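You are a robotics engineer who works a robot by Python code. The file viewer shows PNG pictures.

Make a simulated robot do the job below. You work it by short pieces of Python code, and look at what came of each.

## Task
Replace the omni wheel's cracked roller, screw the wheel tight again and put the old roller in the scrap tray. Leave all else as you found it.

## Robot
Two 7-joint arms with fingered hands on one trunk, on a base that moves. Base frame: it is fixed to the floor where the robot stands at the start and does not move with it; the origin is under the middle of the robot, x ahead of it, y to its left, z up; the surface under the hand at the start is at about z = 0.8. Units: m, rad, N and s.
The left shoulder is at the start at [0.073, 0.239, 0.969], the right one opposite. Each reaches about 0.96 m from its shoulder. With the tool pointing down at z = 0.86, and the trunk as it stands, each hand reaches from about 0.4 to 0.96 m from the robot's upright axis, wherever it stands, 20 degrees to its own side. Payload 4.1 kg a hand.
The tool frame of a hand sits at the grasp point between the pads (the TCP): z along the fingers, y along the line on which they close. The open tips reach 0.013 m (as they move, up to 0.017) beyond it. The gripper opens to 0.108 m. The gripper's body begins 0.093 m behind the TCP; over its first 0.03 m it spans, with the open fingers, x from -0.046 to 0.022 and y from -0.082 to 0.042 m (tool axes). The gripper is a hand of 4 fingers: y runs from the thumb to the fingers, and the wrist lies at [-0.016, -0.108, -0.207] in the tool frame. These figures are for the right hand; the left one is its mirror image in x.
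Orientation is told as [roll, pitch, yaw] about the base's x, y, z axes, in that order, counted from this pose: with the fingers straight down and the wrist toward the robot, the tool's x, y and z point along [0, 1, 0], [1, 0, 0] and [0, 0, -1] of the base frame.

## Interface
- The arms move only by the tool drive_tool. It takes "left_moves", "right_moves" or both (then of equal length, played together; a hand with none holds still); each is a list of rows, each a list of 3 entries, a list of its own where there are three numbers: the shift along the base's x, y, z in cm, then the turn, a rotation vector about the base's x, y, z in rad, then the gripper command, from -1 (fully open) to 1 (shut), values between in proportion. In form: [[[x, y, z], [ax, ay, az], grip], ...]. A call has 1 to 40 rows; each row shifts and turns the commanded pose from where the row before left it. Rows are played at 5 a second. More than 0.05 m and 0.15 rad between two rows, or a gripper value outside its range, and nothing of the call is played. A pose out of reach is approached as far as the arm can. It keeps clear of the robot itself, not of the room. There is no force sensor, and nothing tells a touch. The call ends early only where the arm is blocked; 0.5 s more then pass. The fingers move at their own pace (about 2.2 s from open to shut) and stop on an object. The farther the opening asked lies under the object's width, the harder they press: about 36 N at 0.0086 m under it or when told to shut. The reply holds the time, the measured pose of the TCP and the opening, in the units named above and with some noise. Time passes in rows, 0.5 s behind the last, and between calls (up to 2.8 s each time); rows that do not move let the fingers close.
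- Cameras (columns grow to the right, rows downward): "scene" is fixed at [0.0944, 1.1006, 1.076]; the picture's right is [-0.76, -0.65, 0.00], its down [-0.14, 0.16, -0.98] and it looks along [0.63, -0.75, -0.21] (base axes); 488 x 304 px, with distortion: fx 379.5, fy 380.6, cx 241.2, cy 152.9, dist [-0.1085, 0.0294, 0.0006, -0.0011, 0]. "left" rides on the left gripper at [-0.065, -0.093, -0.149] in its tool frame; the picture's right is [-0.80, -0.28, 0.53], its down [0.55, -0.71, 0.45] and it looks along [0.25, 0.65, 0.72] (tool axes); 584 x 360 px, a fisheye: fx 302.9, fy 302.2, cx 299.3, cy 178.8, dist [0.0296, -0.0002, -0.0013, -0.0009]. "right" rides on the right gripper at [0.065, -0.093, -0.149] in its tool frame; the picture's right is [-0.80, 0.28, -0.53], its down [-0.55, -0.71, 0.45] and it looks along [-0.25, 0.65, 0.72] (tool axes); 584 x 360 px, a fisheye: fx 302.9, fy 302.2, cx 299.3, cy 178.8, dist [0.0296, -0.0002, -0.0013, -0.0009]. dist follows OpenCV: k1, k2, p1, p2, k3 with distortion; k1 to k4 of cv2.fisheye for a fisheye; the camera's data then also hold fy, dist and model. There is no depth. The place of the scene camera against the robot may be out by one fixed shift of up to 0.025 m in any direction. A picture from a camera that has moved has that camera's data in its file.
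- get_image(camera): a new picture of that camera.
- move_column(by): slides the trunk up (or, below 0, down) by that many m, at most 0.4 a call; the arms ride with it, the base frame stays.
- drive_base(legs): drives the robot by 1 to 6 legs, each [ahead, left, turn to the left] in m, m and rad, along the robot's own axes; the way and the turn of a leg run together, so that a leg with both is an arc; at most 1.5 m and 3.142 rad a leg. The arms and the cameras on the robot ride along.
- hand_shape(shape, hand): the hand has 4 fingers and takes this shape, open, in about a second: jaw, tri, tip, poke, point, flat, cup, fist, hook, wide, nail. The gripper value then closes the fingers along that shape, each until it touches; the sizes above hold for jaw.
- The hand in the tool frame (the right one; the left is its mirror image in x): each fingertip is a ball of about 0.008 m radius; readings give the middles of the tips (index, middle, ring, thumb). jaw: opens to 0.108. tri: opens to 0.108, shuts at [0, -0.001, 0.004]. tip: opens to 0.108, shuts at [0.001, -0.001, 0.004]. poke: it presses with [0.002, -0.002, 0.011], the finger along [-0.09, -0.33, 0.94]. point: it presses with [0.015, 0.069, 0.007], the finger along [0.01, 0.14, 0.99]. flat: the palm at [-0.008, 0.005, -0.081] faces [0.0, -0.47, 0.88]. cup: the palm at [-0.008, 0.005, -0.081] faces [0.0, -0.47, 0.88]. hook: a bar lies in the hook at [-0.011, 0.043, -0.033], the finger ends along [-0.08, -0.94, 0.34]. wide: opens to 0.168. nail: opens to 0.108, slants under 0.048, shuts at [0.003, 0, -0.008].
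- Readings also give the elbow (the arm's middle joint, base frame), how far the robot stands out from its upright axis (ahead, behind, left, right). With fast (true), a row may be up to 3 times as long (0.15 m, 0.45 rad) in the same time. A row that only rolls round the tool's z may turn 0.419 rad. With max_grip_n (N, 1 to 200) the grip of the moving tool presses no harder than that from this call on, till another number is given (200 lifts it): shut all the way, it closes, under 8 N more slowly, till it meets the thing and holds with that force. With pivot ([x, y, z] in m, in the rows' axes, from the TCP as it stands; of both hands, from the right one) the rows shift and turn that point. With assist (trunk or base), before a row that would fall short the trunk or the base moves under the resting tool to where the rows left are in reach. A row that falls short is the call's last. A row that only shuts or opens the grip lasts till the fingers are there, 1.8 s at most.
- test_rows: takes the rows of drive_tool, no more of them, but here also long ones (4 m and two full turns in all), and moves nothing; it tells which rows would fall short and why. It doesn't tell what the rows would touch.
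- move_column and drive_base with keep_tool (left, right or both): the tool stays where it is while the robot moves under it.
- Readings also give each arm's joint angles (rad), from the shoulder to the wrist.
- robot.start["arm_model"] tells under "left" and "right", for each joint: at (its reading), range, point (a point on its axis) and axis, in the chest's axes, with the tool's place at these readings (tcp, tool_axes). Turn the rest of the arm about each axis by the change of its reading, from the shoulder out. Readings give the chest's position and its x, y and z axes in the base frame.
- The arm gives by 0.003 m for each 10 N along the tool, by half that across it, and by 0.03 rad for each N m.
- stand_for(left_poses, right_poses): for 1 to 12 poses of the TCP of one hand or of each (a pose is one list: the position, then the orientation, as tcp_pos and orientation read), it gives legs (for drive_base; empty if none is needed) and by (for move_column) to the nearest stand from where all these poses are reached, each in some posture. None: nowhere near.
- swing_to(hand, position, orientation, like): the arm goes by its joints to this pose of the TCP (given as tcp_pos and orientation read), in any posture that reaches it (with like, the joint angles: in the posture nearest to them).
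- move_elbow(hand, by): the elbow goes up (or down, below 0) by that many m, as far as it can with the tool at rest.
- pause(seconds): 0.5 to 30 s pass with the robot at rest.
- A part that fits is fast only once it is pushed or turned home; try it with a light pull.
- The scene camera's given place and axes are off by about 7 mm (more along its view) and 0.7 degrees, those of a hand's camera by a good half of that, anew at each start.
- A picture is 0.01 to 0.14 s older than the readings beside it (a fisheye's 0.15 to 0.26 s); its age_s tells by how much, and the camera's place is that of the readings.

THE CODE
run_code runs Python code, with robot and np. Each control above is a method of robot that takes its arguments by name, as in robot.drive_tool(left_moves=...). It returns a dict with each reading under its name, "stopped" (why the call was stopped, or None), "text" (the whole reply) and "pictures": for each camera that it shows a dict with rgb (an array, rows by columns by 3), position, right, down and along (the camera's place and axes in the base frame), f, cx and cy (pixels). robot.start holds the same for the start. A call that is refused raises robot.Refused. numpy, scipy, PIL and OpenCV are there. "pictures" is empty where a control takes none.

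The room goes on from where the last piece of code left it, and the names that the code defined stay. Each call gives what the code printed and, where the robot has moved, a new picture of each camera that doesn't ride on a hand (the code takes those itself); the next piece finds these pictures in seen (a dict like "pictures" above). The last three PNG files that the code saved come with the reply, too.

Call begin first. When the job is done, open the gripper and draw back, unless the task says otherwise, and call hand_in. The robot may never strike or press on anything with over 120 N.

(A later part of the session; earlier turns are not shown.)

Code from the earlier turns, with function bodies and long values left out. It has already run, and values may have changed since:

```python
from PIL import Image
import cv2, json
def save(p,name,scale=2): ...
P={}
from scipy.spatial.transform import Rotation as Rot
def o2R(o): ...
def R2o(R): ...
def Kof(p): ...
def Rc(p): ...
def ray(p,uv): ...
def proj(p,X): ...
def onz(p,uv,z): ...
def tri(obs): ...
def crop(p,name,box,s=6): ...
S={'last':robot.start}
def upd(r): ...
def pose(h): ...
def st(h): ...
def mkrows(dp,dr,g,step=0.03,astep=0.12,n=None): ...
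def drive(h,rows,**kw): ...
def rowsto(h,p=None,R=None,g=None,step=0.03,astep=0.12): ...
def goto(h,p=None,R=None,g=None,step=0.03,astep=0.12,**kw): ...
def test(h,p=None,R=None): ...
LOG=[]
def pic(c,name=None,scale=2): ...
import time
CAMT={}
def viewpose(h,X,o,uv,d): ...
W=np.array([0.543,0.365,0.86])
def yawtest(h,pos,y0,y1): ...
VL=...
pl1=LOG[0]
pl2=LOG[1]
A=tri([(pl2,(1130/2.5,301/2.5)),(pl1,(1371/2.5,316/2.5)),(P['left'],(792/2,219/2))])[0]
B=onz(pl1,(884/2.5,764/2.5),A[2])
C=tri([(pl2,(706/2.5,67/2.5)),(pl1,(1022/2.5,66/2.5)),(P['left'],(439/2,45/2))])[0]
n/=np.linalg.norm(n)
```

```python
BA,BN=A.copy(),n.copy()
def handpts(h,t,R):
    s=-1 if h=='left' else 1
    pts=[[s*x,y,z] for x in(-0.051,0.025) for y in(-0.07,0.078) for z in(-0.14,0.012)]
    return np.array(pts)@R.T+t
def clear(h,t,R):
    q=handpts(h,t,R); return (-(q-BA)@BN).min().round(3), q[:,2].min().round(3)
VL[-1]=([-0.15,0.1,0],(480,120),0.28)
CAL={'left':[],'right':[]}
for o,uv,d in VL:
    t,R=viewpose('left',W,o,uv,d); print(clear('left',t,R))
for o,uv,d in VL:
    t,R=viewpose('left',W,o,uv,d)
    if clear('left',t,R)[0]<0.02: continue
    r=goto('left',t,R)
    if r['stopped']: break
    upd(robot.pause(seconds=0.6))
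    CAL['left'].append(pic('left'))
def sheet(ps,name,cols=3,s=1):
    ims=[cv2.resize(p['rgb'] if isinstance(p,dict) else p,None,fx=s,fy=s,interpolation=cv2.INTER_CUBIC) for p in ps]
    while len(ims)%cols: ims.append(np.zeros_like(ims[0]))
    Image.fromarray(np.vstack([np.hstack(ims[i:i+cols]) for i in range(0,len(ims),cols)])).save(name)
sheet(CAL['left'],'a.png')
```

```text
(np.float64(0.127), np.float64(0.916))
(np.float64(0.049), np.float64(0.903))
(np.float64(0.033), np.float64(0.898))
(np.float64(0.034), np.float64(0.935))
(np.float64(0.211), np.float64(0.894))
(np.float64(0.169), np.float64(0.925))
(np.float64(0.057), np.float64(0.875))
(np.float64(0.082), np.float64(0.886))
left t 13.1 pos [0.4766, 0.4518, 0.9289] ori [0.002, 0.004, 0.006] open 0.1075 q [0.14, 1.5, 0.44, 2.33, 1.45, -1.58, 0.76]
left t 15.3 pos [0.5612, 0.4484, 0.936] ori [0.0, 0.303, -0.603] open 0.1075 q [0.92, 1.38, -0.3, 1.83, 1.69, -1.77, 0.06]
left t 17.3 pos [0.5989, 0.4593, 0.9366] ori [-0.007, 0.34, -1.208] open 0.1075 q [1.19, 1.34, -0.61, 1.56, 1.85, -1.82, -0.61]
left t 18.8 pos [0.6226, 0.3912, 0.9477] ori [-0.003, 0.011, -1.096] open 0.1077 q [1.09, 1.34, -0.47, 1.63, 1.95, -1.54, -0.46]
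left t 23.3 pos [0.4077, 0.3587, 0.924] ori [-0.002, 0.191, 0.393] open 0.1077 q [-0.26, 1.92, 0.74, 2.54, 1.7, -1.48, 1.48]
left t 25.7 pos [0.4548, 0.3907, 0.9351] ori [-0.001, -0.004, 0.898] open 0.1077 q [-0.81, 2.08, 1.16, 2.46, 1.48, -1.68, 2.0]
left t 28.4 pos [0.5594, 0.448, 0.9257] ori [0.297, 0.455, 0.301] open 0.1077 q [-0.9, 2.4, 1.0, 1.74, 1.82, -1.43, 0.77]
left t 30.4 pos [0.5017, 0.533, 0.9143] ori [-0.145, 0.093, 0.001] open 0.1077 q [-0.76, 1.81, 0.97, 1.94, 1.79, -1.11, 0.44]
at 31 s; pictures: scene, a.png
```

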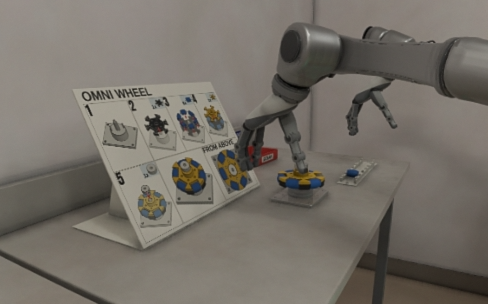

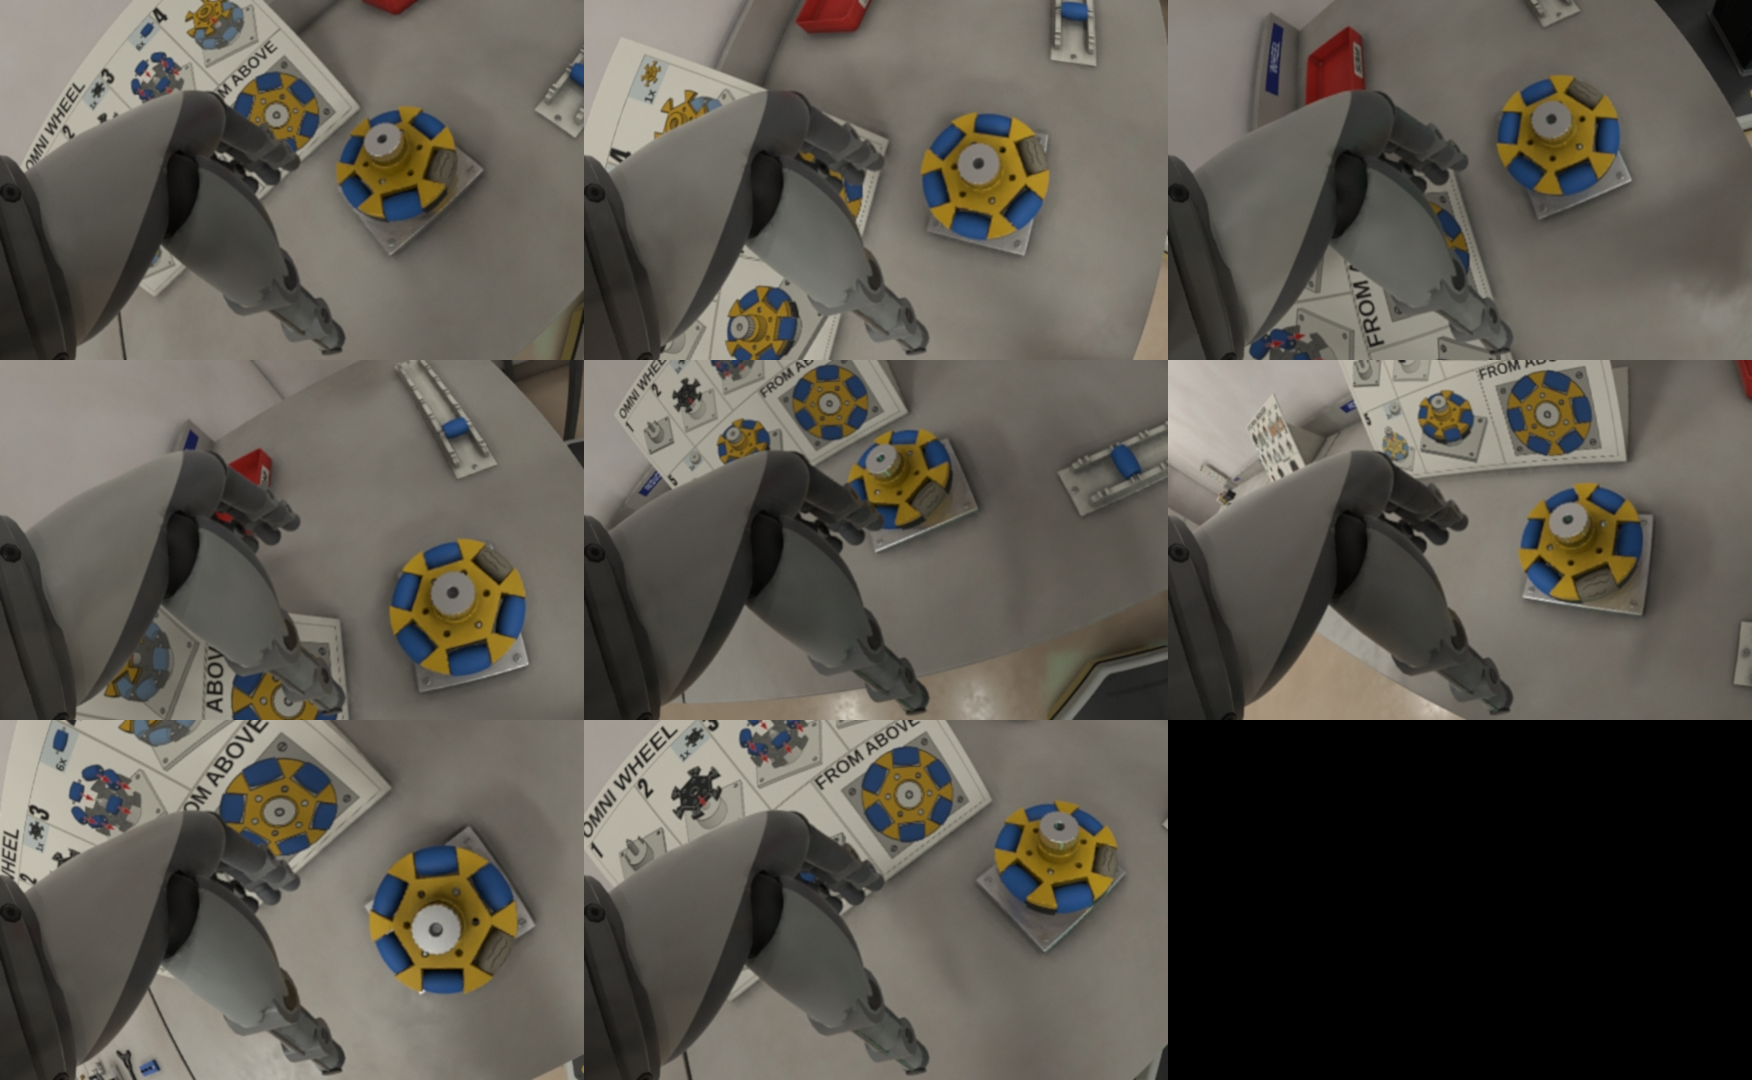

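```python
def upd(r):
    if 'left_tcp_pos' in r: S['last']=r
    if r.get('stopped'): print('STOPPED:',r['stopped'])
    for l in r['text'].split('\n'):
        if not l.startswith(('time','left_','right_','trunk travel','robot x','stands out','chest')): print('  >>',l)
    return r
goto('left',[0.48,0.66,0.98],o2R([0,0,0]))
VR=[([0,0,0],(190,150),0.27),([0,0.3,0.6],(190,160),0.26),([0,0.35,1.2],(210,120),0.27),([0,0,1.1],(140,230),0.25),
    ([0,0.2,-0.3],(230,90),0.30),([-0.3,0.45,0.2],(140,200),0.23),([0.15,0.1,0.2],(110,120),0.28)]
for o,uv,d in VR:
    t,R=viewpose('right',W,o,uv,d); print(t,clear('right',t,R)); test('right',t,R)
```

```text
>> left joints allow a turn about the tool's z of: [1.396, -2.793]
left t 32.4 pos [0.479, 0.6595, 0.9818] ori [-0.002, 0.007, -0.001] open 0.1077 q [-0.73, 1.76, 1.09, 1.66, 1.77, -1.28, 0.1]
[0.481  0.2725 0.9304] (np.float64(0.158), np.float64(0.918))
every row is in reach
right fingertips at the last pose, as now bent (base frame): [[0.543, 0.281, 0.926], [0.544, 0.262, 0.926], [0.544, 0.244, 0.93], [0.421, 0.265, 0.928]]
[0.5683 0.277  0.9386] (np.float64(0.071), np.float64(0.904))
every row is in reach
right fingertips at the last pose, as now bent (base frame): [[0.611, 0.316, 0.916], [0.622, 0.301, 0.916], [0.634, 0.287, 0.92], [0.524, 0.238, 0.954]]
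[0.6063 0.2718 0.9375] (np.float64(0.042), np.float64(0.899))
right hand would fall short: row 9, 10, 11 (row 9: joint 7 at its end (1 is at the shoulder); short by 0.011 m and 0.052 rad; another posture of the arm reaches the last pose; with assist the robot looks for a place from which the rows are in reach)
right fingertips at the last pose, as now bent (base frame): [[0.619, 0.327, 0.913], [0.637, 0.321, 0.912], [0.654, 0.316, 0.916], [0.593, 0.215, 0.956]]
[0.6307 0.3392 0.9477] (np.float64(0.021), np.float64(0.936))
right hand would fall short: row 10, 11 (row 10: joint 7 at its end (1 is at the shoulder); short by 0.017 m and 0.07 rad; another posture of the arm reaches the last pose; with assist the robot looks for a place from which the rows are in reach)
right fingertips at the last pose, as now bent (base frame): [[0.651, 0.397, 0.943], [0.668, 0.389, 0.943], [0.684, 0.381, 0.947], [0.61, 0.281, 0.945]]
[0.401  0.3081 0.9334] (np.float64(0.218), np.float64(0.906))
every row is in reach
right fingertips at the last pose, as now bent (base frame): [[0.461, 0.299, 0.917], [0.456, 0.28, 0.917], [0.452, 0.263, 0.921], [0.343, 0.319, 0.944]]
[0.6012 0.2983 0.9364] (np.float64(0.051), np.float64(0.885))
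right hand would fall short: row 8, 9 (row 8: the arm would meet the robot's body; short by 0.029 m and 0.052 rad; no clear posture reaches the last pose from here; it does with the base 0.071 m ahead and 0.071 to the left; it does with the tool turned by [0.436, -0.279, -0.07] rad about the base axes; with assist the robot looks for a place from which the rows are in reach)
right fingertips at the last pose, as now bent (base frame): [[0.651, 0.315, 0.904], [0.658, 0.298, 0.908], [0.665, 0.283, 0.917], [0.55, 0.28, 0.963]]
[0.5407 0.1855 0.9127] (np.float64(0.109), np.float64(0.885))
every row is in reach
right fingertips at the last pose, as now bent (base frame): [[0.599, 0.206, 0.904], [0.604, 0.188, 0.901], [0.607, 0.17, 0.902], [0.483, 0.167, 0.915]]
at 32 s; pictures: scene
```

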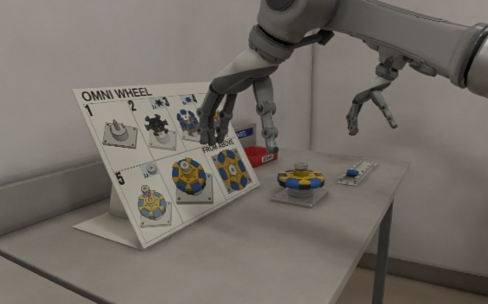

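```python
VR=[([0.15,0.1,0.2],(110,120),0.28),([0,0,0],(190,150),0.27),([0,0.2,-0.3],(230,90),0.30),([0,0.3,0.6],(190,160),0.26),([0,0.2,0.9],(210,120),0.27),([0,0,0.8],(140,230),0.25),([0.1,0.4,0.5],(130,200),0.23)]
for o,uv,d in VR:
    t,R=viewpose('right',W,o,uv,d); print(t,clear('right',t,R))
    if 'every row' not in robot.test_rows(right_moves=rowsto('right',t,R))['text'] or clear('right',t,R)[0]<0.03: print('skip'); continue
    r=goto('right',t,R)
    if r['stopped']: break
    upd(robot.pause(seconds=0.6))
    CAL['right'].append(pic('right'))
sheet(CAL['right'],'a.png')
```

```text
[0.5407 0.1855 0.9127] (np.float64(0.109), np.float64(0.885))
  >> right joints allow a turn about the tool's z of: [1.571, -0.873]
right t 33.8 pos [0.5405, 0.185, 0.9119] ori [0.149, 0.107, 0.199] open 0.1077 q [1.86, 0.42, -1.21, 1.48, -1.76, 1.4, -1.8]
[0.481  0.2725 0.9304] (np.float64(0.158), np.float64(0.918))
  >> right joints allow a turn about the tool's z of: [0.349, -1.222]
right t 35.6 pos [0.4824, 0.2721, 0.9309] ori [-0.003, -0.009, -0.001] open 0.1077 q [2.1, 0.12, -1.26, 1.26, -1.77, 1.61, -1.56]
[0.401  0.3081 0.9334] (np.float64(0.218), np.float64(0.906))
  >> right joints allow a turn about the tool's z of: [0.0, -1.745]
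right t 38.0 pos [0.4015, 0.3091, 0.9331] ori [-0.004, 0.205, -0.305] open 0.1077 q [2.07, -0.08, -1.06, 1.08, -1.73, 1.88, -1.3]
[0.5683 0.277  0.9386] (np.float64(0.071), np.float64(0.904))
  >> right joints allow a turn about the tool's z of: [0.524, -0.175]
right t 40.7 pos [0.5692, 0.2769, 0.9388] ori [0.006, 0.298, 0.604] open 0.1077 q [1.94, 0.04, -1.11, 0.71, -1.61, 1.5, -2.65]
[0.5692 0.2488 0.9271] (np.float64(0.07), np.float64(0.9))
  >> right joints allow a turn about the tool's z of: [1.222, 0.0]
right t 42.2 pos [0.5693, 0.2474, 0.9281] ori [-0.006, 0.203, 0.902] open 0.1077 q [1.83, 0.18, -1.08, 0.97, -1.61, 1.39, -2.85]
[0.6192 0.3145 0.9477] (np.float64(0.031), np.float64(0.936))
  >> right joints allow a turn about the tool's z of: [0.698, 0.0]
right t 43.9 pos [0.6187, 0.3128, 0.9465] ori [0.001, -0.001, 0.796] open 0.1077 q [1.89, 0.07, -1.08, 0.76, -1.7, 1.19, -2.82]
[0.6221 0.2815 0.9029] (np.float64(0.009), np.float64(0.857))
skip
at 44 s; pictures: scene, a.png
```

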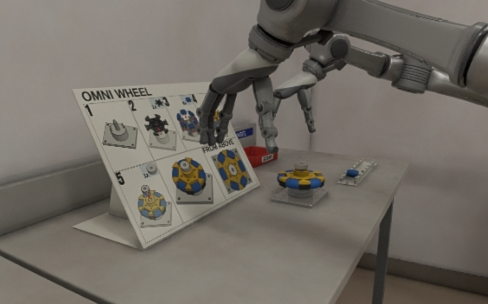

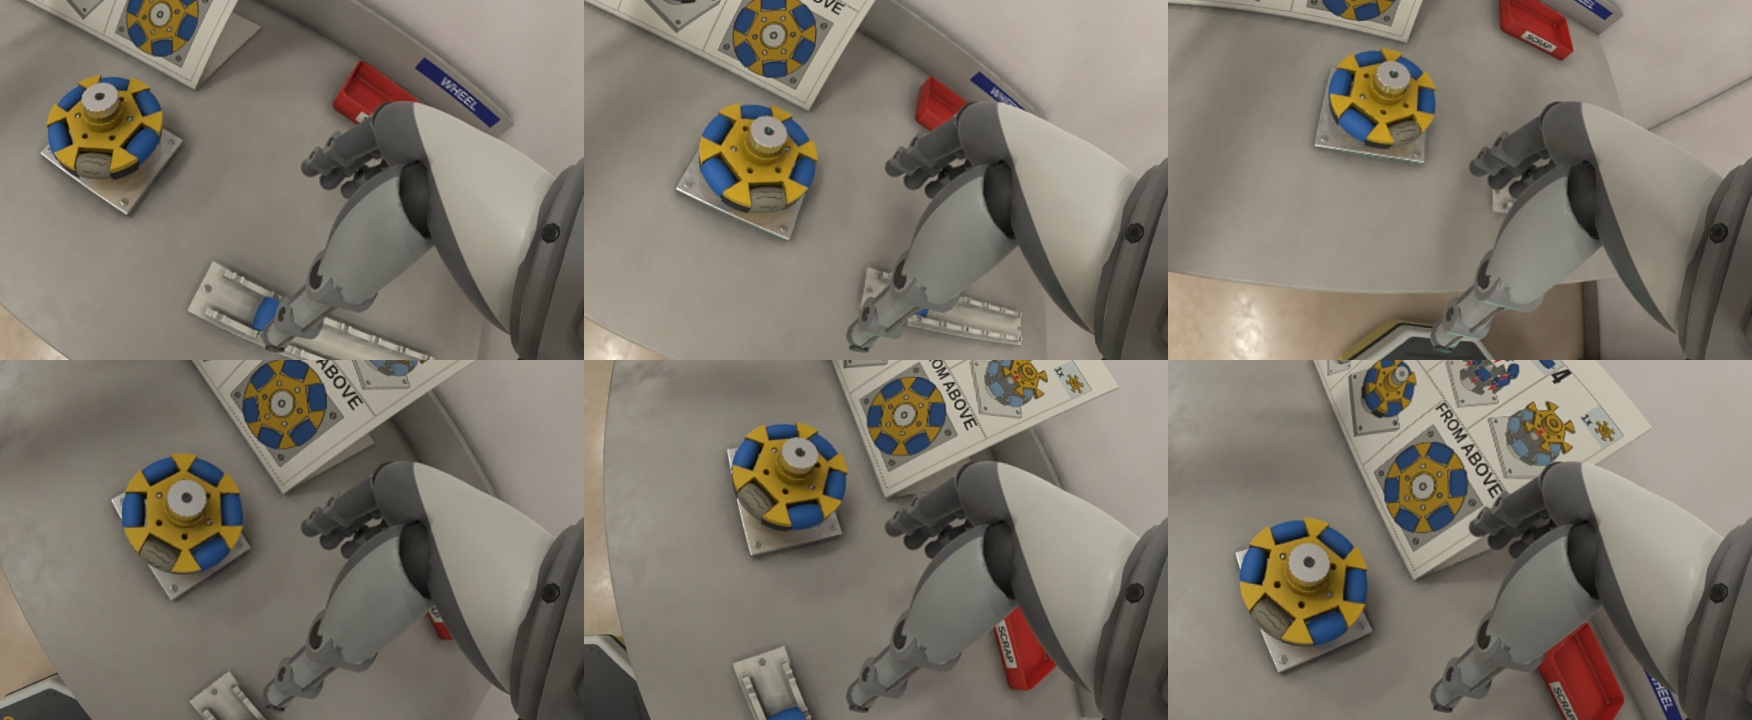

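```python
DELTA={'left':np.zeros(6),'right':np.zeros(6),'scene':np.zeros(6)}
def cor(p,D=None):
    d=(DELTA if D is None else D)[p['cam']]
    q=dict(p); R=Rc(p)
    q['position']=p['position']+R@d[:3]
    R2=R@Rot.from_rotvec(d[3:]).as_matrix()
    q['right'],q['down'],q['along']=R2.T
    return q
def rect(p,c,ex,ey,hw,res,hh=None):
    hh=hw if hh is None else hh
    nx=int(round(hw/res)); ny=int(round(hh/res))
    a,b=np.meshgrid(np.arange(-nx,nx+1)*res,np.arange(-ny,ny+1)*res)
    X=np.array(c)+a[...,None]*np.array(ex)+b[...,None]*np.array(ey)
    uv=proj(p,X.reshape(-1,3)).reshape(a.shape+(2,)).astype(np.float32)
    return cv2.remap(p['rgb'],uv[...,0],uv[...,1],cv2.INTER_CUBIC)
def top(p,c,hw=0.07,res=0.0004,grid=0.01):
    # up = +x, left = +y
    im=rect(p,c,[0,-1,0],[-1,0,0],hw,res).copy()
    if grid:
        n=im.shape[0]//2; k=int(hw/grid)
        for i in range(-k,k+1):
            for j in range(-k,k+1):
                u=int(round(n+i*grid/res)); v=int(round(n+j*grid/res))
                cv2.circle(im,(u,v),2 if (i==0 and j==0) else 1,(255,0,0) if (i==0 and j==0) else (0,255,0),-1)
    return im
ALL=CAL['left']+CAL['right']
nut_uv=[(381,139),(978-584,163),(1551-1168,119),(453,592-360),(880-584,459-360),(1568-1168,520-360),(436,929-720),(1059-584,826-720),
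 (99,96),(769-584,131),(1393-1168,74),(186,497-360),(799-584,453-360),(1309-1168,562-360)]
print(tri(list(zip(ALL[:8],nut_uv[:8]))))
print(tri(list(zip(ALL[8:],nut_uv[8:]))))
sheet([top(p,[0.548,0.365,0.853]) for p in ALL],'a.png',cols=5)
```

```text
(array([0.5412, 0.3753, 0.8879]), [array([-0.2, -1. ]), array([-1.4,  0.6]), array([-2.1, -1.7]), array([-6.1, -1.2]), array([0.7, 1.5]), array([-1.2,  4.2]), array([-1.3,  5. ]), array([-0.1,  0.3])])
(array([0.5426, 0.3775, 0.8798]), [array([-0.4, -0.3]), array([-2.4, -0.9]), array([ 0.4, -1.7]), array([-0.1,  0.5]), array([0.2, 0.6]), array([-0.4,  2.9])])
at 44 s; pictures: a.png
```

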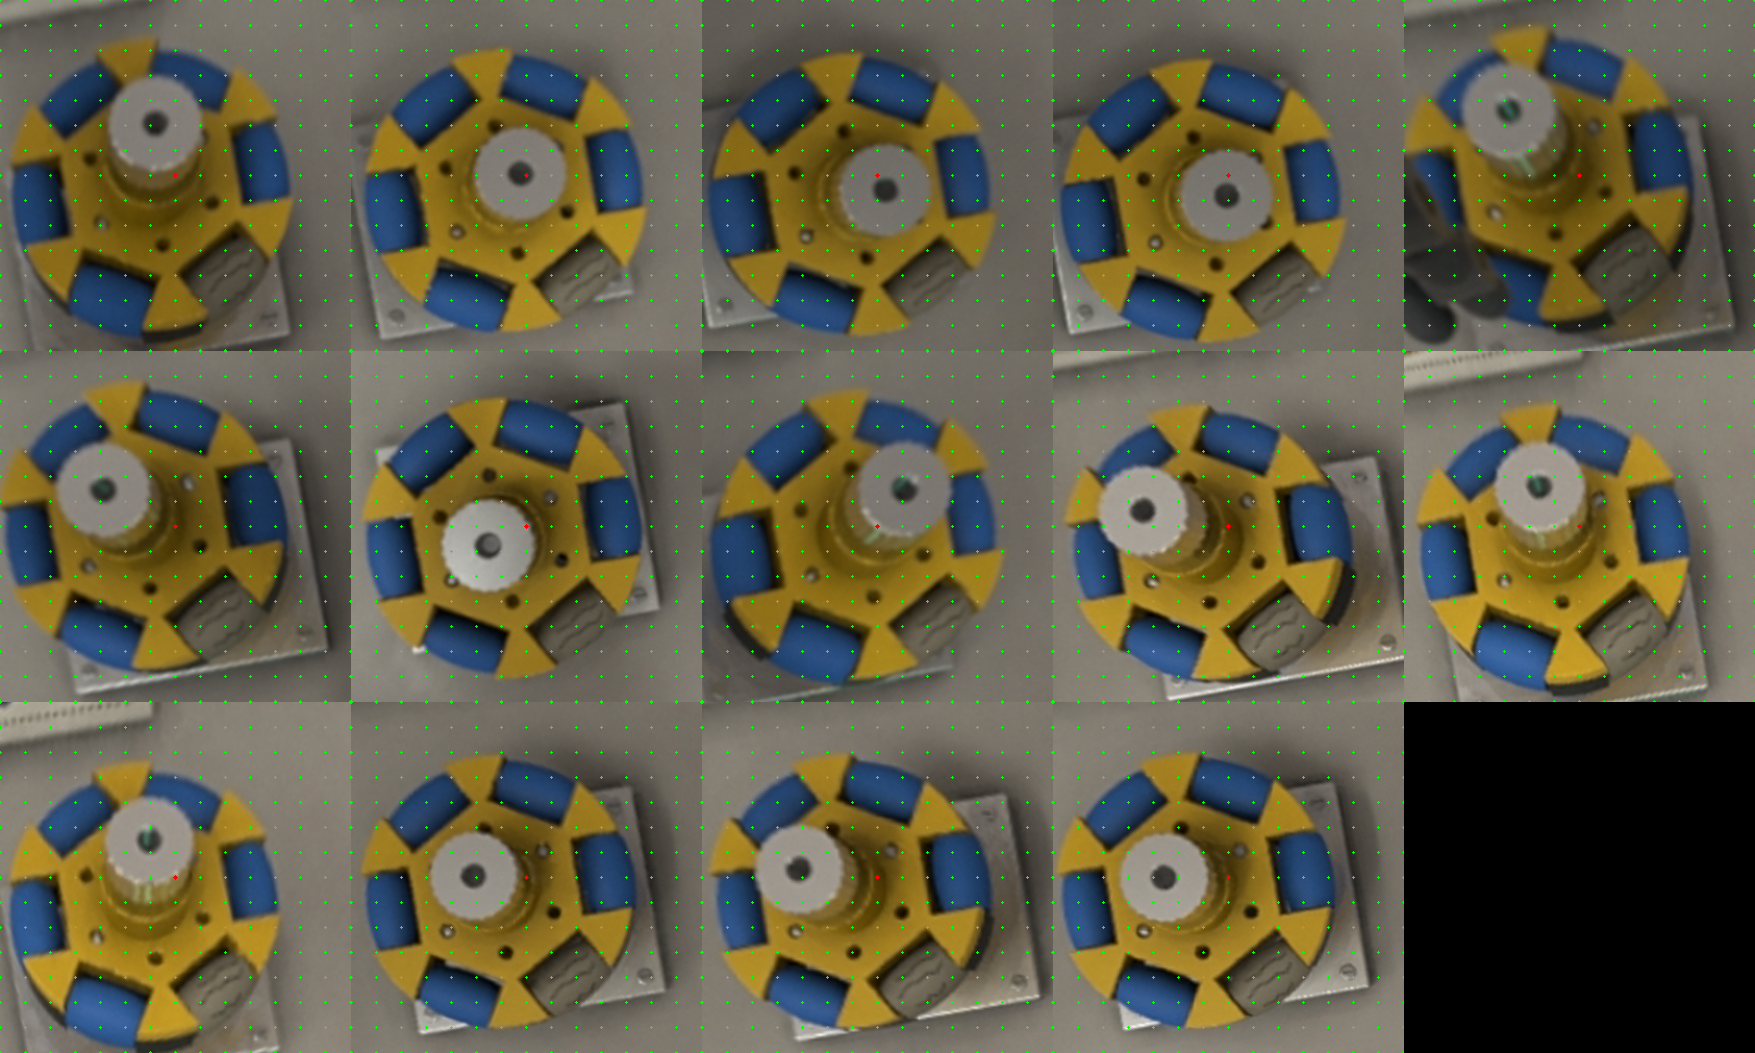

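```python
from scipy.optimize import least_squares
HM={}
m=np.zeros((360,584),np.uint8)
cv2.fillPoly(m,[np.array([(0,148),(28,160),(90,115),(180,84),(225,85),(280,122),(305,155),(300,180),(268,198),(290,240),(330,290),(352,335),(345,360),(305,358),(215,315),(165,258),(90,345),(80,360),(0,360)])],1)
HM['left']=m
m=np.zeros((360,584),np.uint8)
cv2.fillPoly(m,[np.array([(584,150),(555,165),(495,125),(410,95),(372,100),(320,128),(294,165),(315,195),(332,203),(305,255),(275,298),(256,335),(270,360),(300,355),(380,315),(432,258),(505,340),(515,360),(584,360)])],1)
HM['right']=m
def vis(p,X,margin=3):
    uv=proj(p,X).reshape(-1,2)
    if ((np.array(X).reshape(-1,3)-p['position'])@p['along']).min()<0: return False
    if uv[:,0].min()<margin or uv[:,0].max()>583-margin or uv[:,1].min()<margin or uv[:,1].max()>359-margin: return False
    return not HM[p['cam']][uv[:,1].astype(int),uv[:,0].astype(int)].any()
for k,p in P.items(): p['cam']=k
VIEWS=ALL+[P['left'],LOG[0],LOG[1],P['right'],LOG[2]]
bx=(A-B)/np.linalg.norm(A-B); by=np.cross(BN,bx); by*=-np.sign(by[2])
print(bx,by)
bc=A-0.11*bx-0.14*by
sheet([rect(p,bc,bx,by,0.12,0.0008,0.15) for p in VIEWS],'a.png',cols=7,s=0.8)
```

```text
[ 0.184  -0.9829  0.    ] [-0.4801 -0.0899 -0.8726]
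at 44 s; pictures: a.png
```

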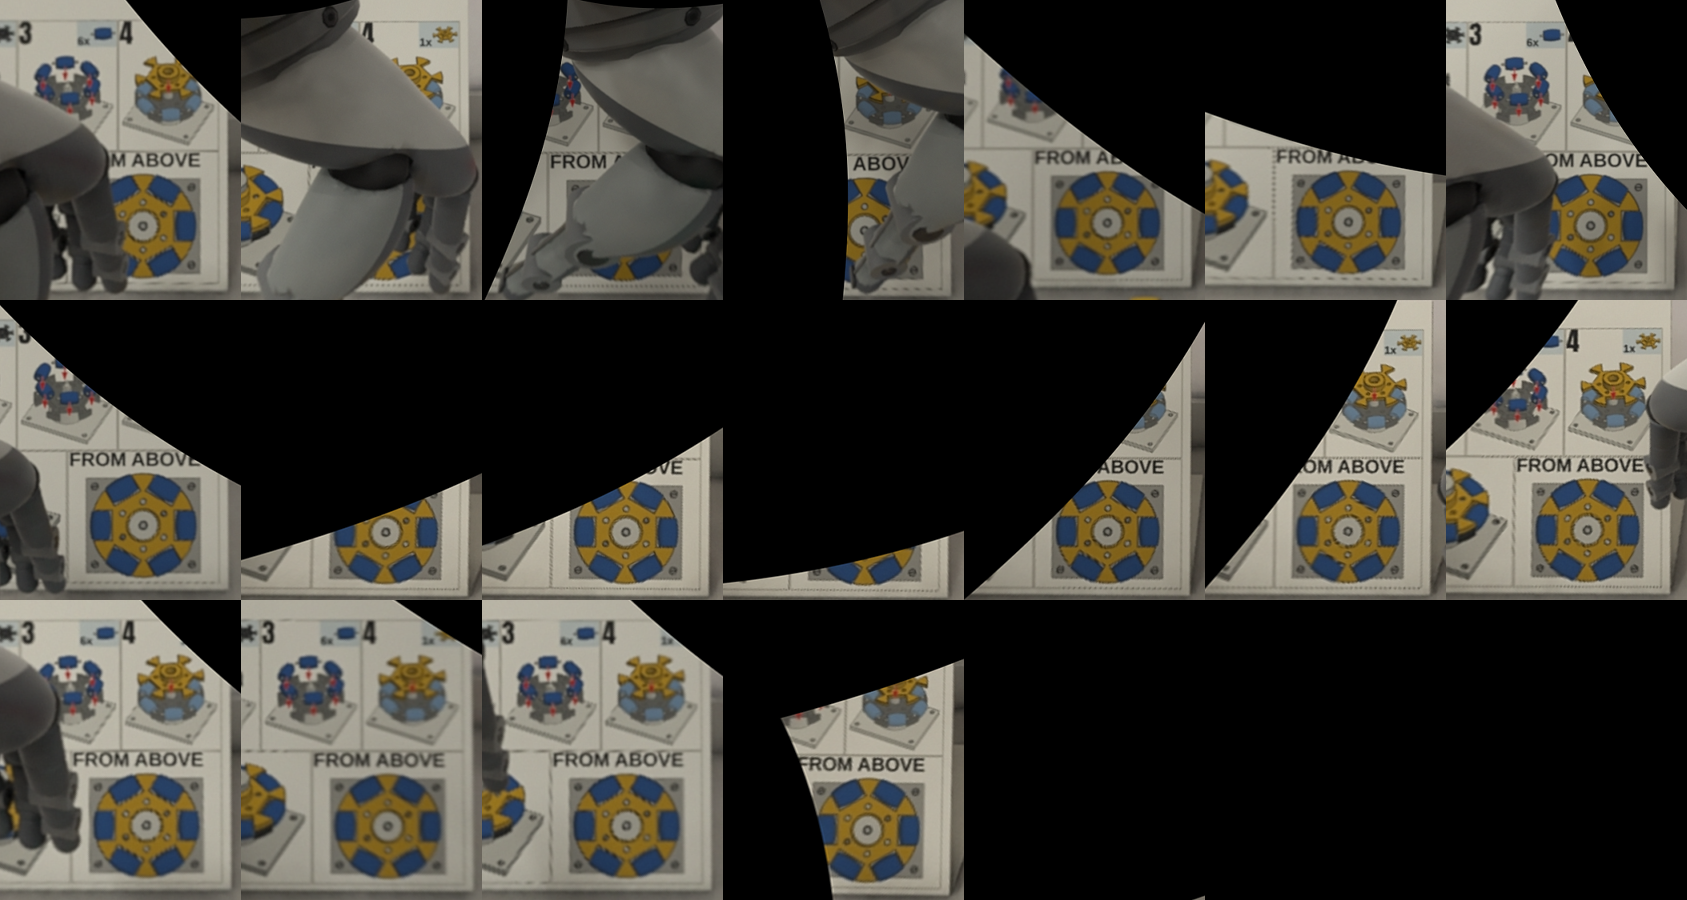

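```python
def subpeak(r):
    _,mx,_,(x,y)=cv2.minMaxLoc(r)
    if x in(0,r.shape[1]-1) or y in (0,r.shape[0]-1): return None,mx
    dx=0.5*(r[y,x-1]-r[y,x+1])/(r[y,x-1]-2*r[y,x]+r[y,x+1]); dy=0.5*(r[y-1,x]-r[y+1,x])/(r[y-1,x]-2*r[y,x]+r[y+1,x])
    return np.array([x+dx-r.shape[1]//2,y+dy-r.shape[0]//2]),mx
def match(F,views,search,res=0.0004,thr=0.8):
    X,ex,ey,hw=F['X'],F['ex'],F['ey'],F['hw']
    cs=np.array([X+a*ex*hw+b*ey*hw for a in(-1,0,1) for b in(-1,0,1)])
    vs=[i for i,p in enumerate(views) if vis(cor(p),cs)]
    if len(vs)<3: return {}
    nrm=np.cross(ex,ey)
    def q(i):
        d=X-views[i]['position']; L=np.linalg.norm(d); return abs(d@nrm)/L/L
    ref=F.get('ref',max(vs,key=q))
    T=rect(cor(views[ref]),X,ex,ey,hw,res).astype(np.float32)
    out={}
    for i in vs:
        I=rect(cor(views[i]),X,ex,ey,hw+search,res).astype(np.float32)
        s,mx=subpeak(cv2.matchTemplate(I,T,cv2.TM_CCOEFF_NORMED))
        if s is not None and mx>thr: out[i]=proj(cor(views[i]),X+ex*s[0]*res+ey*s[1]*res)
    return out if len(out)>=3 else {}
def bundle(feats,views,posesig=(0.0005,0.001),show=True,fit=True):
    fs=[f for f in feats if f.get('obs')]
    nv=len(views)
    byv=[[(k,f['obs'][i]) for k,f in enumerate(fs) if i in f['obs']] for i in range(nv)]
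    def unpack(x): return {'left':x[:6],'right':x[6:12],'scene':DELTA['scene']},x[12:12+6*nv].reshape(nv,6),x[12+6*nv:].reshape(-1,3)
    def res(x,full=True):
        D,E,X=unpack(x); out=[]
        for i,p in enumerate(views):
            if not byv[i]: continue
            q=cor(p,{p['cam']:D[p['cam']]+E[i]})
            out.append((proj(q,X[[k for k,_ in byv[i]]]).reshape(-1,2)-np.array([u for _,u in byv[i]])).ravel()/0.3)
        if not full: return out
        out.append((E/np.r_[[posesig[0]]*3,[posesig[1]]*3]).ravel())
        out.append(x[:12]/np.tile(np.r_[[0.005]*3,[0.01]*3],2))
        return np.concatenate(out)
    x0=np.r_[DELTA['left'],DELTA['right'],np.zeros(6*nv),np.array([f['X'] for f in fs]).ravel()]
    s=least_squares(res,x0,loss='soft_l1',f_scale=2,x_scale=0.001,max_nfev=40)
    D,E,X=unpack(s.x)
    DELTA['left'],DELTA['right']=D['left'].copy(),D['right'].copy()
    for f,x in zip(fs,X): f['X']=x.copy()
    if show:
        print('rms px',[round(float(np.sqrt(np.mean(o**2))*0.3),2) for o in res(s.x,False)])
        print(DELTA); print('E mm/mrad'); print(np.round(E*1000,1))
    return E
FE=[]
for a in np.arange(0.02,0.40,0.035):
    for b in np.arange(0.025,0.28,0.035):
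        FE.append(dict(X=A-a*bx-b*by,ex=bx,ey=by,hw=0.016,kind='b'))
ez=dict(ex=np.array([0,-1.,0]),ey=np.array([-1.,0,0]))
for f in FE:
    im=rect(LOG[0],f['X'],bx,by,0.016,0.0008).astype(np.float32).mean(2)
    gx=cv2.Sobel(im,cv2.CV_32F,1,0);gy=cv2.Sobel(im,cv2.CV_32F,0,1)
    ev=np.linalg.eigvalsh([[np.mean(gx*gx),np.mean(gx*gy)],[np.mean(gx*gy),np.mean(gy*gy)]])[0]
    f['obs']=match(f,VIEWS,0.011) if ev>300 else {}
    f['ev']=ev
FE=[f for f in FE if f['obs']]
print(len(FE),[len(f['obs']) for f in FE])
FN=dict(X=np.array([0.542,0.376,0.884]),hw=0.008,kind='nut',obs={i:np.array(u,float) for i,u in enumerate(nut_uv)},**ez)
FE.append(FN)
t0=time.time();E=bundle(FE,VIEWS);print(time.time()-t0,FN['X'])
```

```text
42 [13, 7, 3, 6, 4, 13, 12, 8, 7, 5, 4, 10, 6, 5, 4, 6, 5, 4, 5, 4, 3, 5, 5, 4, 4, 4, 3, 3, 5, 4, 3, 3, 3, 3, 3, 3, 4, 3, 3, 3, 3, 3]
rms px [0.1, 0.06, 0.21, 0.11, 0.13, 0.06, 0.11, 0.08, 0.14, 0.16, 0.11, 0.21, 0.09, 0.1, 0.06, 0.05, 0.05, 0.06]
{'left': array([-0.0006,  0.002 ,  0.004 , -0.0065, -0.0011,  0.0061]), 'right': array([-0.0007,  0.0015, -0.0031,  0.0097,  0.0022,  0.0027]), 'scene': array([0., 0., 0., 0., 0., 0.])}
E mm/mrad
[[ 0.3 -0.6  0.1  0.3  0.6 -0.8]
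 [ 0.3  0.4  0.  -0.3  0.3  0. ]
 [ 0.9 -0.9 -0.3  0.7  0.7 -0.1]
 [-0.6  0.3  0.2 -0.2 -0.5  0.2]
 [ 0.4  0.3  0.  -1.2  0.  -0.5]
 [-0.1  0.6  0.2 -0.7  0.1  0.4]
 [-0.2 -0.1 -0.3  0.5 -0.1  0.6]
 [-0.1 -0.4  0.4  0.9  0.1  0.2]
 [-0.3 -0.2 -0.1  0.5 -0.7 -0.3]
 [-0.9 -0.4 -0.2  0.1 -0.5  0.1]
 [ 0.5 -0.2  0.   0.2  0.5  0.2]
 [ 0.1  0.  -0.4  1.   0.1 -0.5]
 [ 0.3  0.1  0.5 -0.5  0.1  0.1]
 [ 0.3  0.7  0.2 -1.1  0.8  0.7]
 [-0.7  0.7  0.1 -1.1 -1.3  0.2]
 [-0.3 -0.1 -0.3  0.2 -0.4 -0.3]
 [ 0.2 -0.2 -0.2  0.6  0.2  0.1]
 [-0.2  0.2 -0.  -0.2 -0.3 -0.2]
 [ 0.   0.   0.  -0.  -0.   0. ]]
11.34450626373291 [0.5414 0.3784 0.8827]
at 44 s; pictures: none, as the robot has not moved
```

```python
FN['hw']=0.010; FN['obs']=match(FN,VIEWS,0.004,thr=0.6); print(len(FN['obs']))
for f in FE:
    if f['kind']=='b': f['obs']=match(f,VIEWS,0.004)
E=bundle(FE,VIEWS,show=False); print(DELTA,FN['X'])
def corE(i): return cor(VIEWS[i],{VIEWS[i]['cam']:DELTA[VIEWS[i]['cam']]+E[i]})
sheet([top(corE(i),[0.5414,0.3784,0.853],0.065,0.0003) for i in (0,1,2,4,5,6,7,8,9,10,11,13)],'a.png',cols=4)
```

```text
16
{'left': array([-0.0008,  0.0022,  0.0042, -0.0067,  0.    ,  0.0049]), 'right': array([-0.001 ,  0.0012, -0.0033,  0.0095,  0.0031,  0.0008]), 'scene': array([0., 0., 0., 0., 0., 0.])} [0.5417 0.3782 0.883 ]
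at 44 s; pictures: a.png
```

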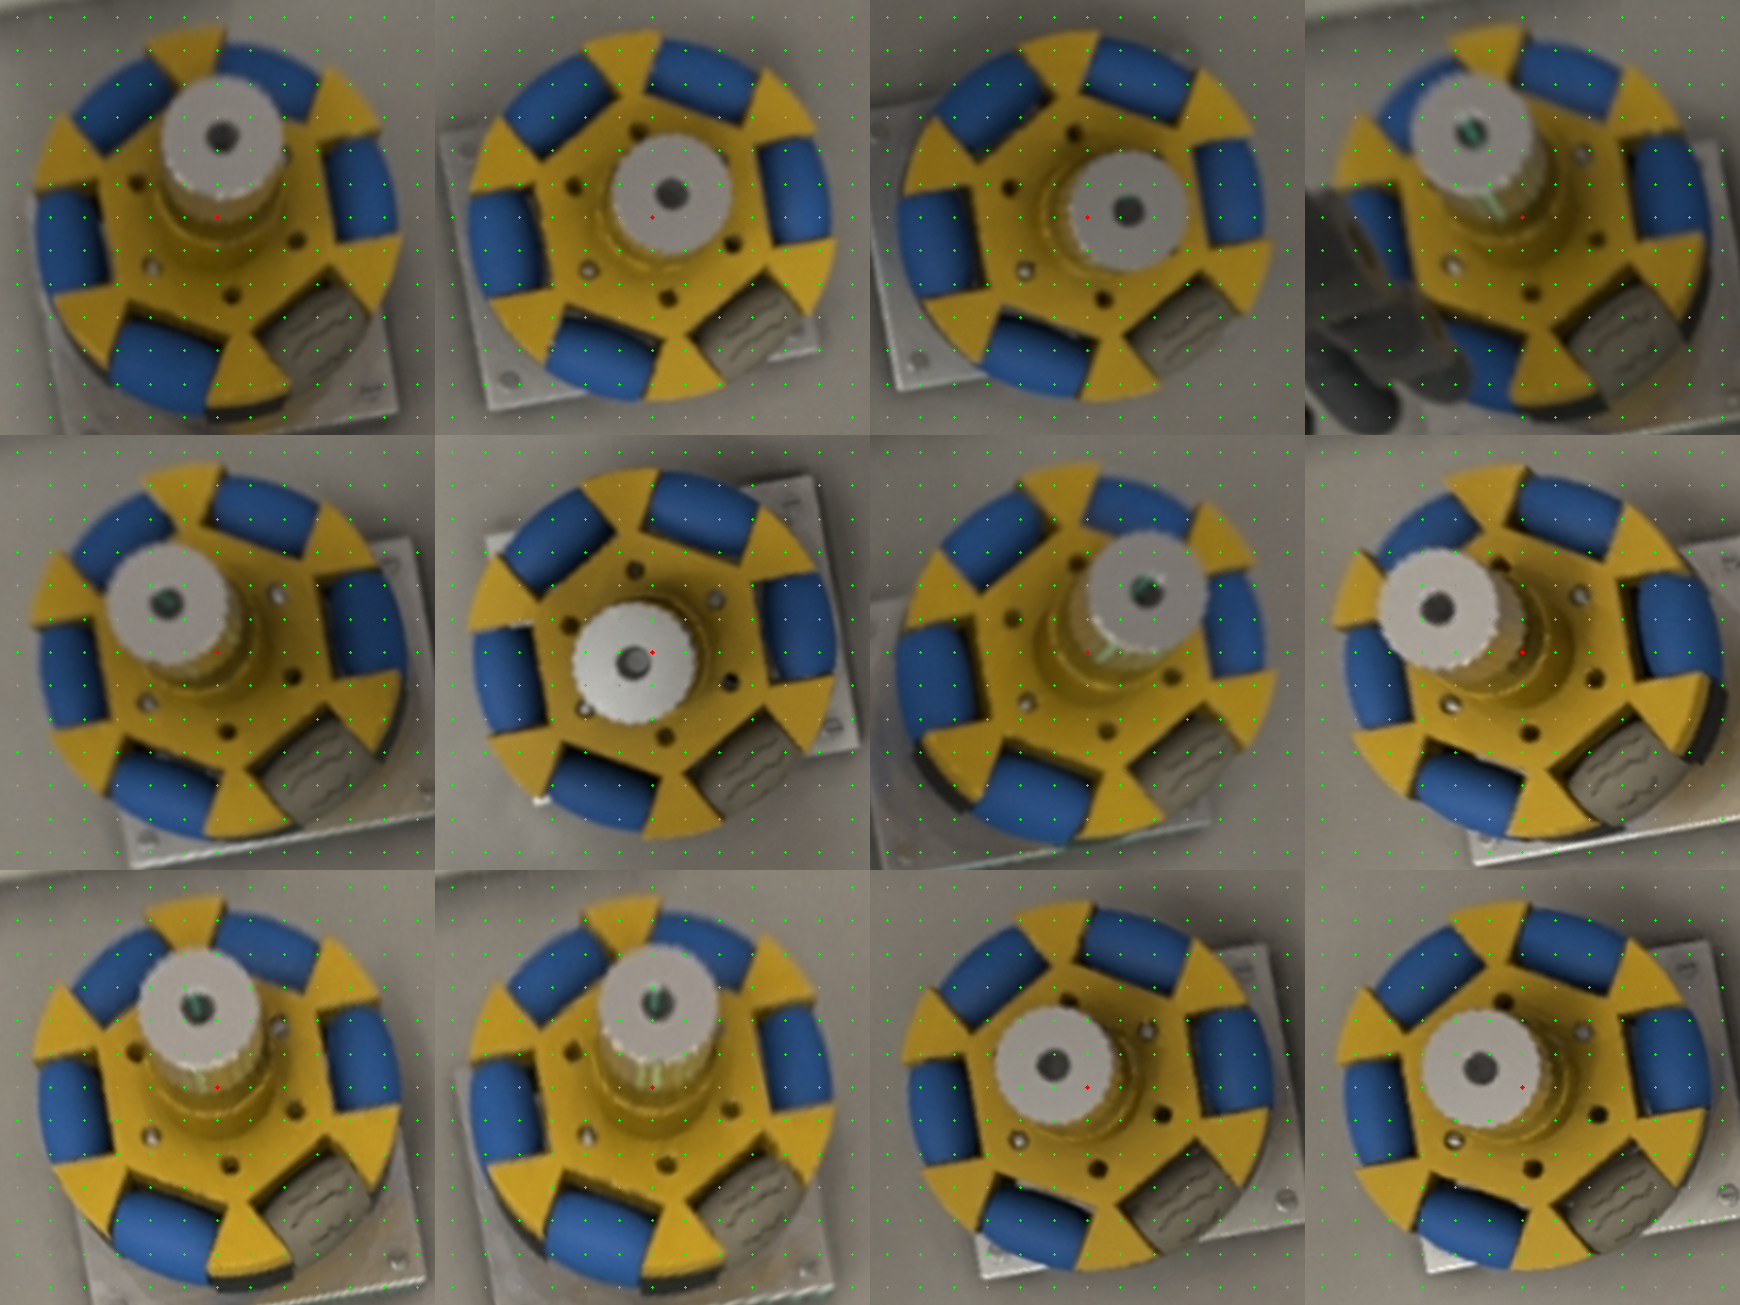

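```python
C0=np.array([0.5417,0.3782])
FH=[]
for k in range(6):
    a=np.radians(9.5+60*k)
    f=dict(X=np.r_[C0+0.025*np.array([np.cos(a),np.sin(a)]),0.855],hw=0.0045,kind='h',**ez)
    f['ref']={0:1,1:1,2:11,3:11,4:11,5:11}[k]
    f['obs']=match(f,VIEWS[:14],0.003,res=0.0003,thr=0.8); FH.append(f)
    X,e=tri([(corE(i),u) for i,u in f['obs'].items()]); f['X']=X
    print(k,len(f['obs']),X,np.abs(e).max(),np.degrees(np.arctan2(*(X[:2]-C0)[::-1])),np.linalg.norm(X[:2]-C0))
print(np.mean([f['X'] for f in FH],0))
def side(p,c,hw=0.065,hh=0.05,res=0.0002,grid=0.01):
    d=np.array(c)-p['position']; d[2]=0; d/=np.linalg.norm(d); ex=np.cross(d,[0,0,1])
    im=rect(p,c,ex,[0,0,-1],hw,res,hh).copy()
    ny,nx=im.shape[0]//2,im.shape[1]//2
    for i in range(-int(hw/grid),int(hw/grid)+1):
        for j in range(-int(hh/grid),int(hh/grid)+1):
            cv2.circle(im,(int(round(nx+i*grid/res)),int(round(ny+j*grid/res))),2 if i==j==0 else 1,(255,0,0) if i==j==0 else (0,255,0),-1)
    return im
crop(P['scene'],'b.png',(262,150,340,215),12)
```

```text
Traceback (most recent call last):
  File "code18", line 9, in <module>
    X,e=tri([(corE(i),u) for i,u in f['obs'].items()]); f['X']=X
        ~~~^^^^^^^^^^^^^^^^^^^^^^^^^^^^^^^^^^^^^^^^^^^
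  File "code3", line 34, in tri
    X=np.linalg.solve(A,b)
numpy.linalg.LinAlgError: Singular matrix
at 44 s; pictures: none, as the robot has not moved
```

```python
def blob(p,X,hw=0.0045,res=0.0002,sign=-1):
    im=rect(p,X,ez['ex'],ez['ey'],hw,res).astype(float); g=im[...,0]-im[...,2]
    n=g.shape[0]//2; yy,xx=np.mgrid[-n:n+1,-n:n+1]; rr=np.hypot(xx,yy)*res
    ring=(rr>hw*0.85)&(rr<=hw); bg=np.median(g[ring])
    if g[ring].std()>0.2*bg or bg<40: return None
    w=np.clip(1-g/bg-0.3,0,0.3)*(rr<hw*0.9)
    if w.sum()<20: return None
    return proj(p,X+ez['ex']*(w*xx).sum()/w.sum()*res+ez['ey']*(w*yy).sum()/w.sum()*res)
HX=[]
for k in range(6):
    a=np.radians(9.5+60*k); X=np.r_[C0+0.025*np.array([np.cos(a),np.sin(a)]),0.855]
    for it in range(2):
        ob=[(corE(i),blob(corE(i),X)) for i in range(14)]; ob=[o for o in ob if o[1] is not None]
        if len(ob)>=3: X,e=tri(ob)
    HX.append(X)
    print(k,len(ob),X,np.abs(e).max(),np.degrees(np.arctan2(*(X[:2]-C0)[::-1])),np.linalg.norm(X[:2]-C0))
print(np.mean(HX,0))
def side(p,c,hw=0.065,hh=0.05,res=0.0002,grid=0.01):
    d=np.array(c)-p['position']; d[2]=0; d/=np.linalg.norm(d); ex=np.cross(d,[0,0,1])
    im=rect(p,c,ex,[0,0,-1],hw,res,hh).copy()
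    ny,nx=im.shape[0]//2,im.shape[1]//2
    for i in range(-int(hw/grid),int(hw/grid)+1):
        for j in range(-int(hh/grid),int(hh/grid)+1):
            cv2.circle(im,(int(round(nx+i*grid/res)),int(round(ny+j*grid/res))),2 if i==j==0 else 1,(255,0,0) if i==j==0 else (0,255,0),-1)
    return im
crop(P['scene'],'b.png',(262,150,340,215),12)
```

```text
0 3 [0.5657 0.3831 0.8554] 0.3 11.503084324530477 0.024500885291160145
1 7 [0.5498 0.4021 0.8553] 0.3 71.3916269684824 0.025269251241486063
2 13 [0.5251 0.3977 0.8556] 0.4 130.43015591397867 0.025601142019435516
3 14 [0.5167 0.3743 0.8552] 0.4 -171.08850887686634 0.02535434745271823
4 12 [0.5328 0.3552 0.8555] 0.5 -111.1574740332685 0.024711385707969893
5 2 [0.5576 0.3589 0.855 ] 0.5 -50.500000000000064 0.02499999999999998
[0.5413 0.3785 0.8553]
at 44 s; pictures: b.png
```

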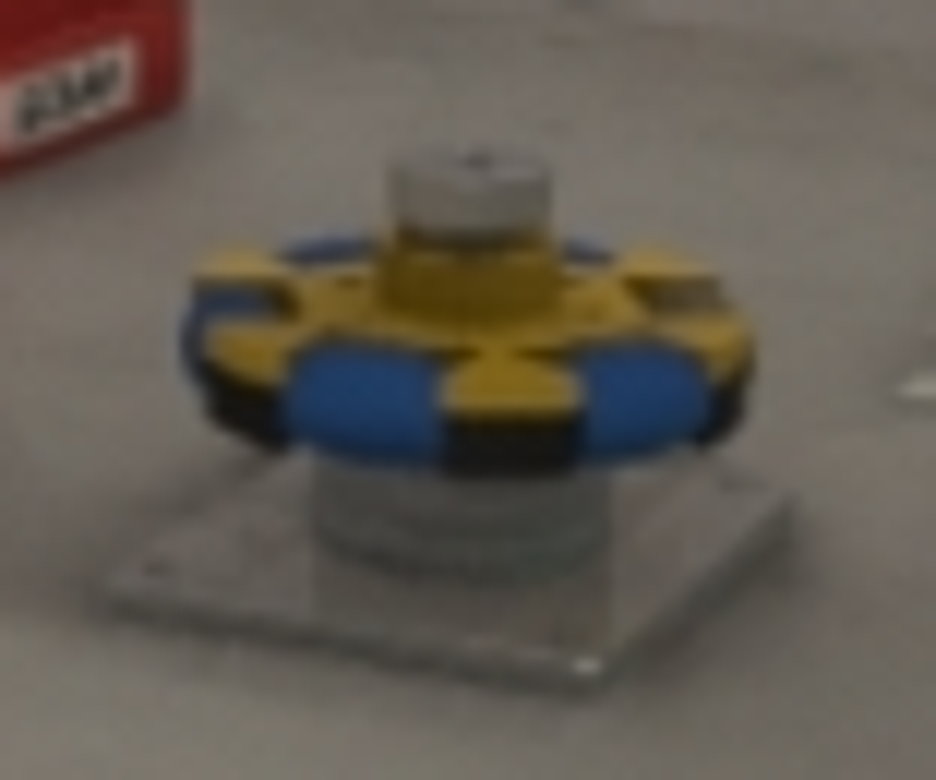

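```python
C0=np.array([0.5413,0.3785])
goto('right',[0.58,0.22,1.02],o2R([0,0,0.5]))
goto('right',[0.52,-0.25,1.15],o2R([0,0,0.0]),step=0.04)
print(S['last']['right_elbow'])
```

```text
>> right joints allow a turn about the tool's z of: [1.047, -0.524]
right t 45.9 pos [0.5791, 0.2194, 1.0189] ori [0.005, -0.002, 0.498] open 0.1077 q [1.98, 0.34, -1.11, 1.16, -1.72, 1.4, -2.35]
  >> right joints allow a turn about the tool's z of: [1.92, -0.524]
right t 49.0 pos [0.5214, -0.2471, 1.1512] ori [-0.001, 0.005, 0.009] open 0.1077 q [1.89, 1.34, -0.92, 1.64, -1.51, 1.8, -2.4]
[0.2863, -0.5102, 1.1692]
at 49 s; pictures: scene
```

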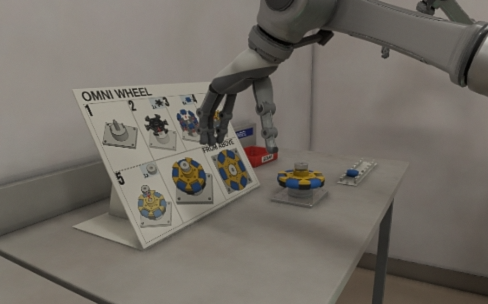

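```python
p=pic('right','right.png',2)
```

```text
at 49 s; pictures: right.png
```

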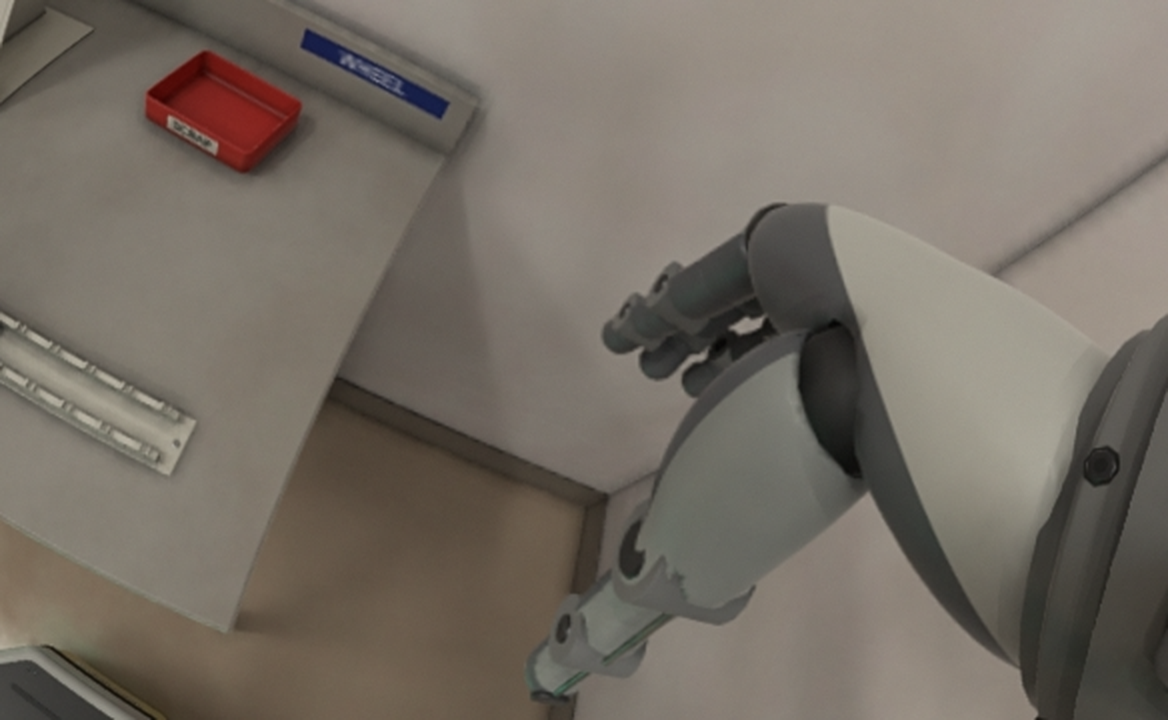

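```python
print(onz(cor(p),[(606/2,495/2),(335/2,380/2)],0.08), onz(cor(p),[(230/2,630/2),(445/2,155/2),(0,520/2)],0.80))
try:
    r=upd(robot.swing_to(hand='right',position=[0.52,-0.25,1.12],orientation=[0,0,0],like=[0.9,1.3,-0.2,2.0,1.6,-1.7,0.6])); st('right'); print(r['right_elbow'])
except robot.Refused as e: print('refused',e)
```

```text
[[ 1.1755 -0.7505  0.08  ]
 [ 1.0417 -0.0495  0.08  ]] [[ 0.4458 -0.1656  0.8   ]
 [ 1.0187 -0.058   0.8   ]
 [ 0.4061  0.0322  0.8   ]]
right t 54.6 pos [0.519, -0.2505, 1.1189] ori [0.0, -0.003, -0.004] open 0.1078 q [1.57, 1.26, -0.52, 2.13, 1.63, -1.96, 1.2]
[0.3256, -0.5149, 1.1063]
at 55 s; pictures: scene
```

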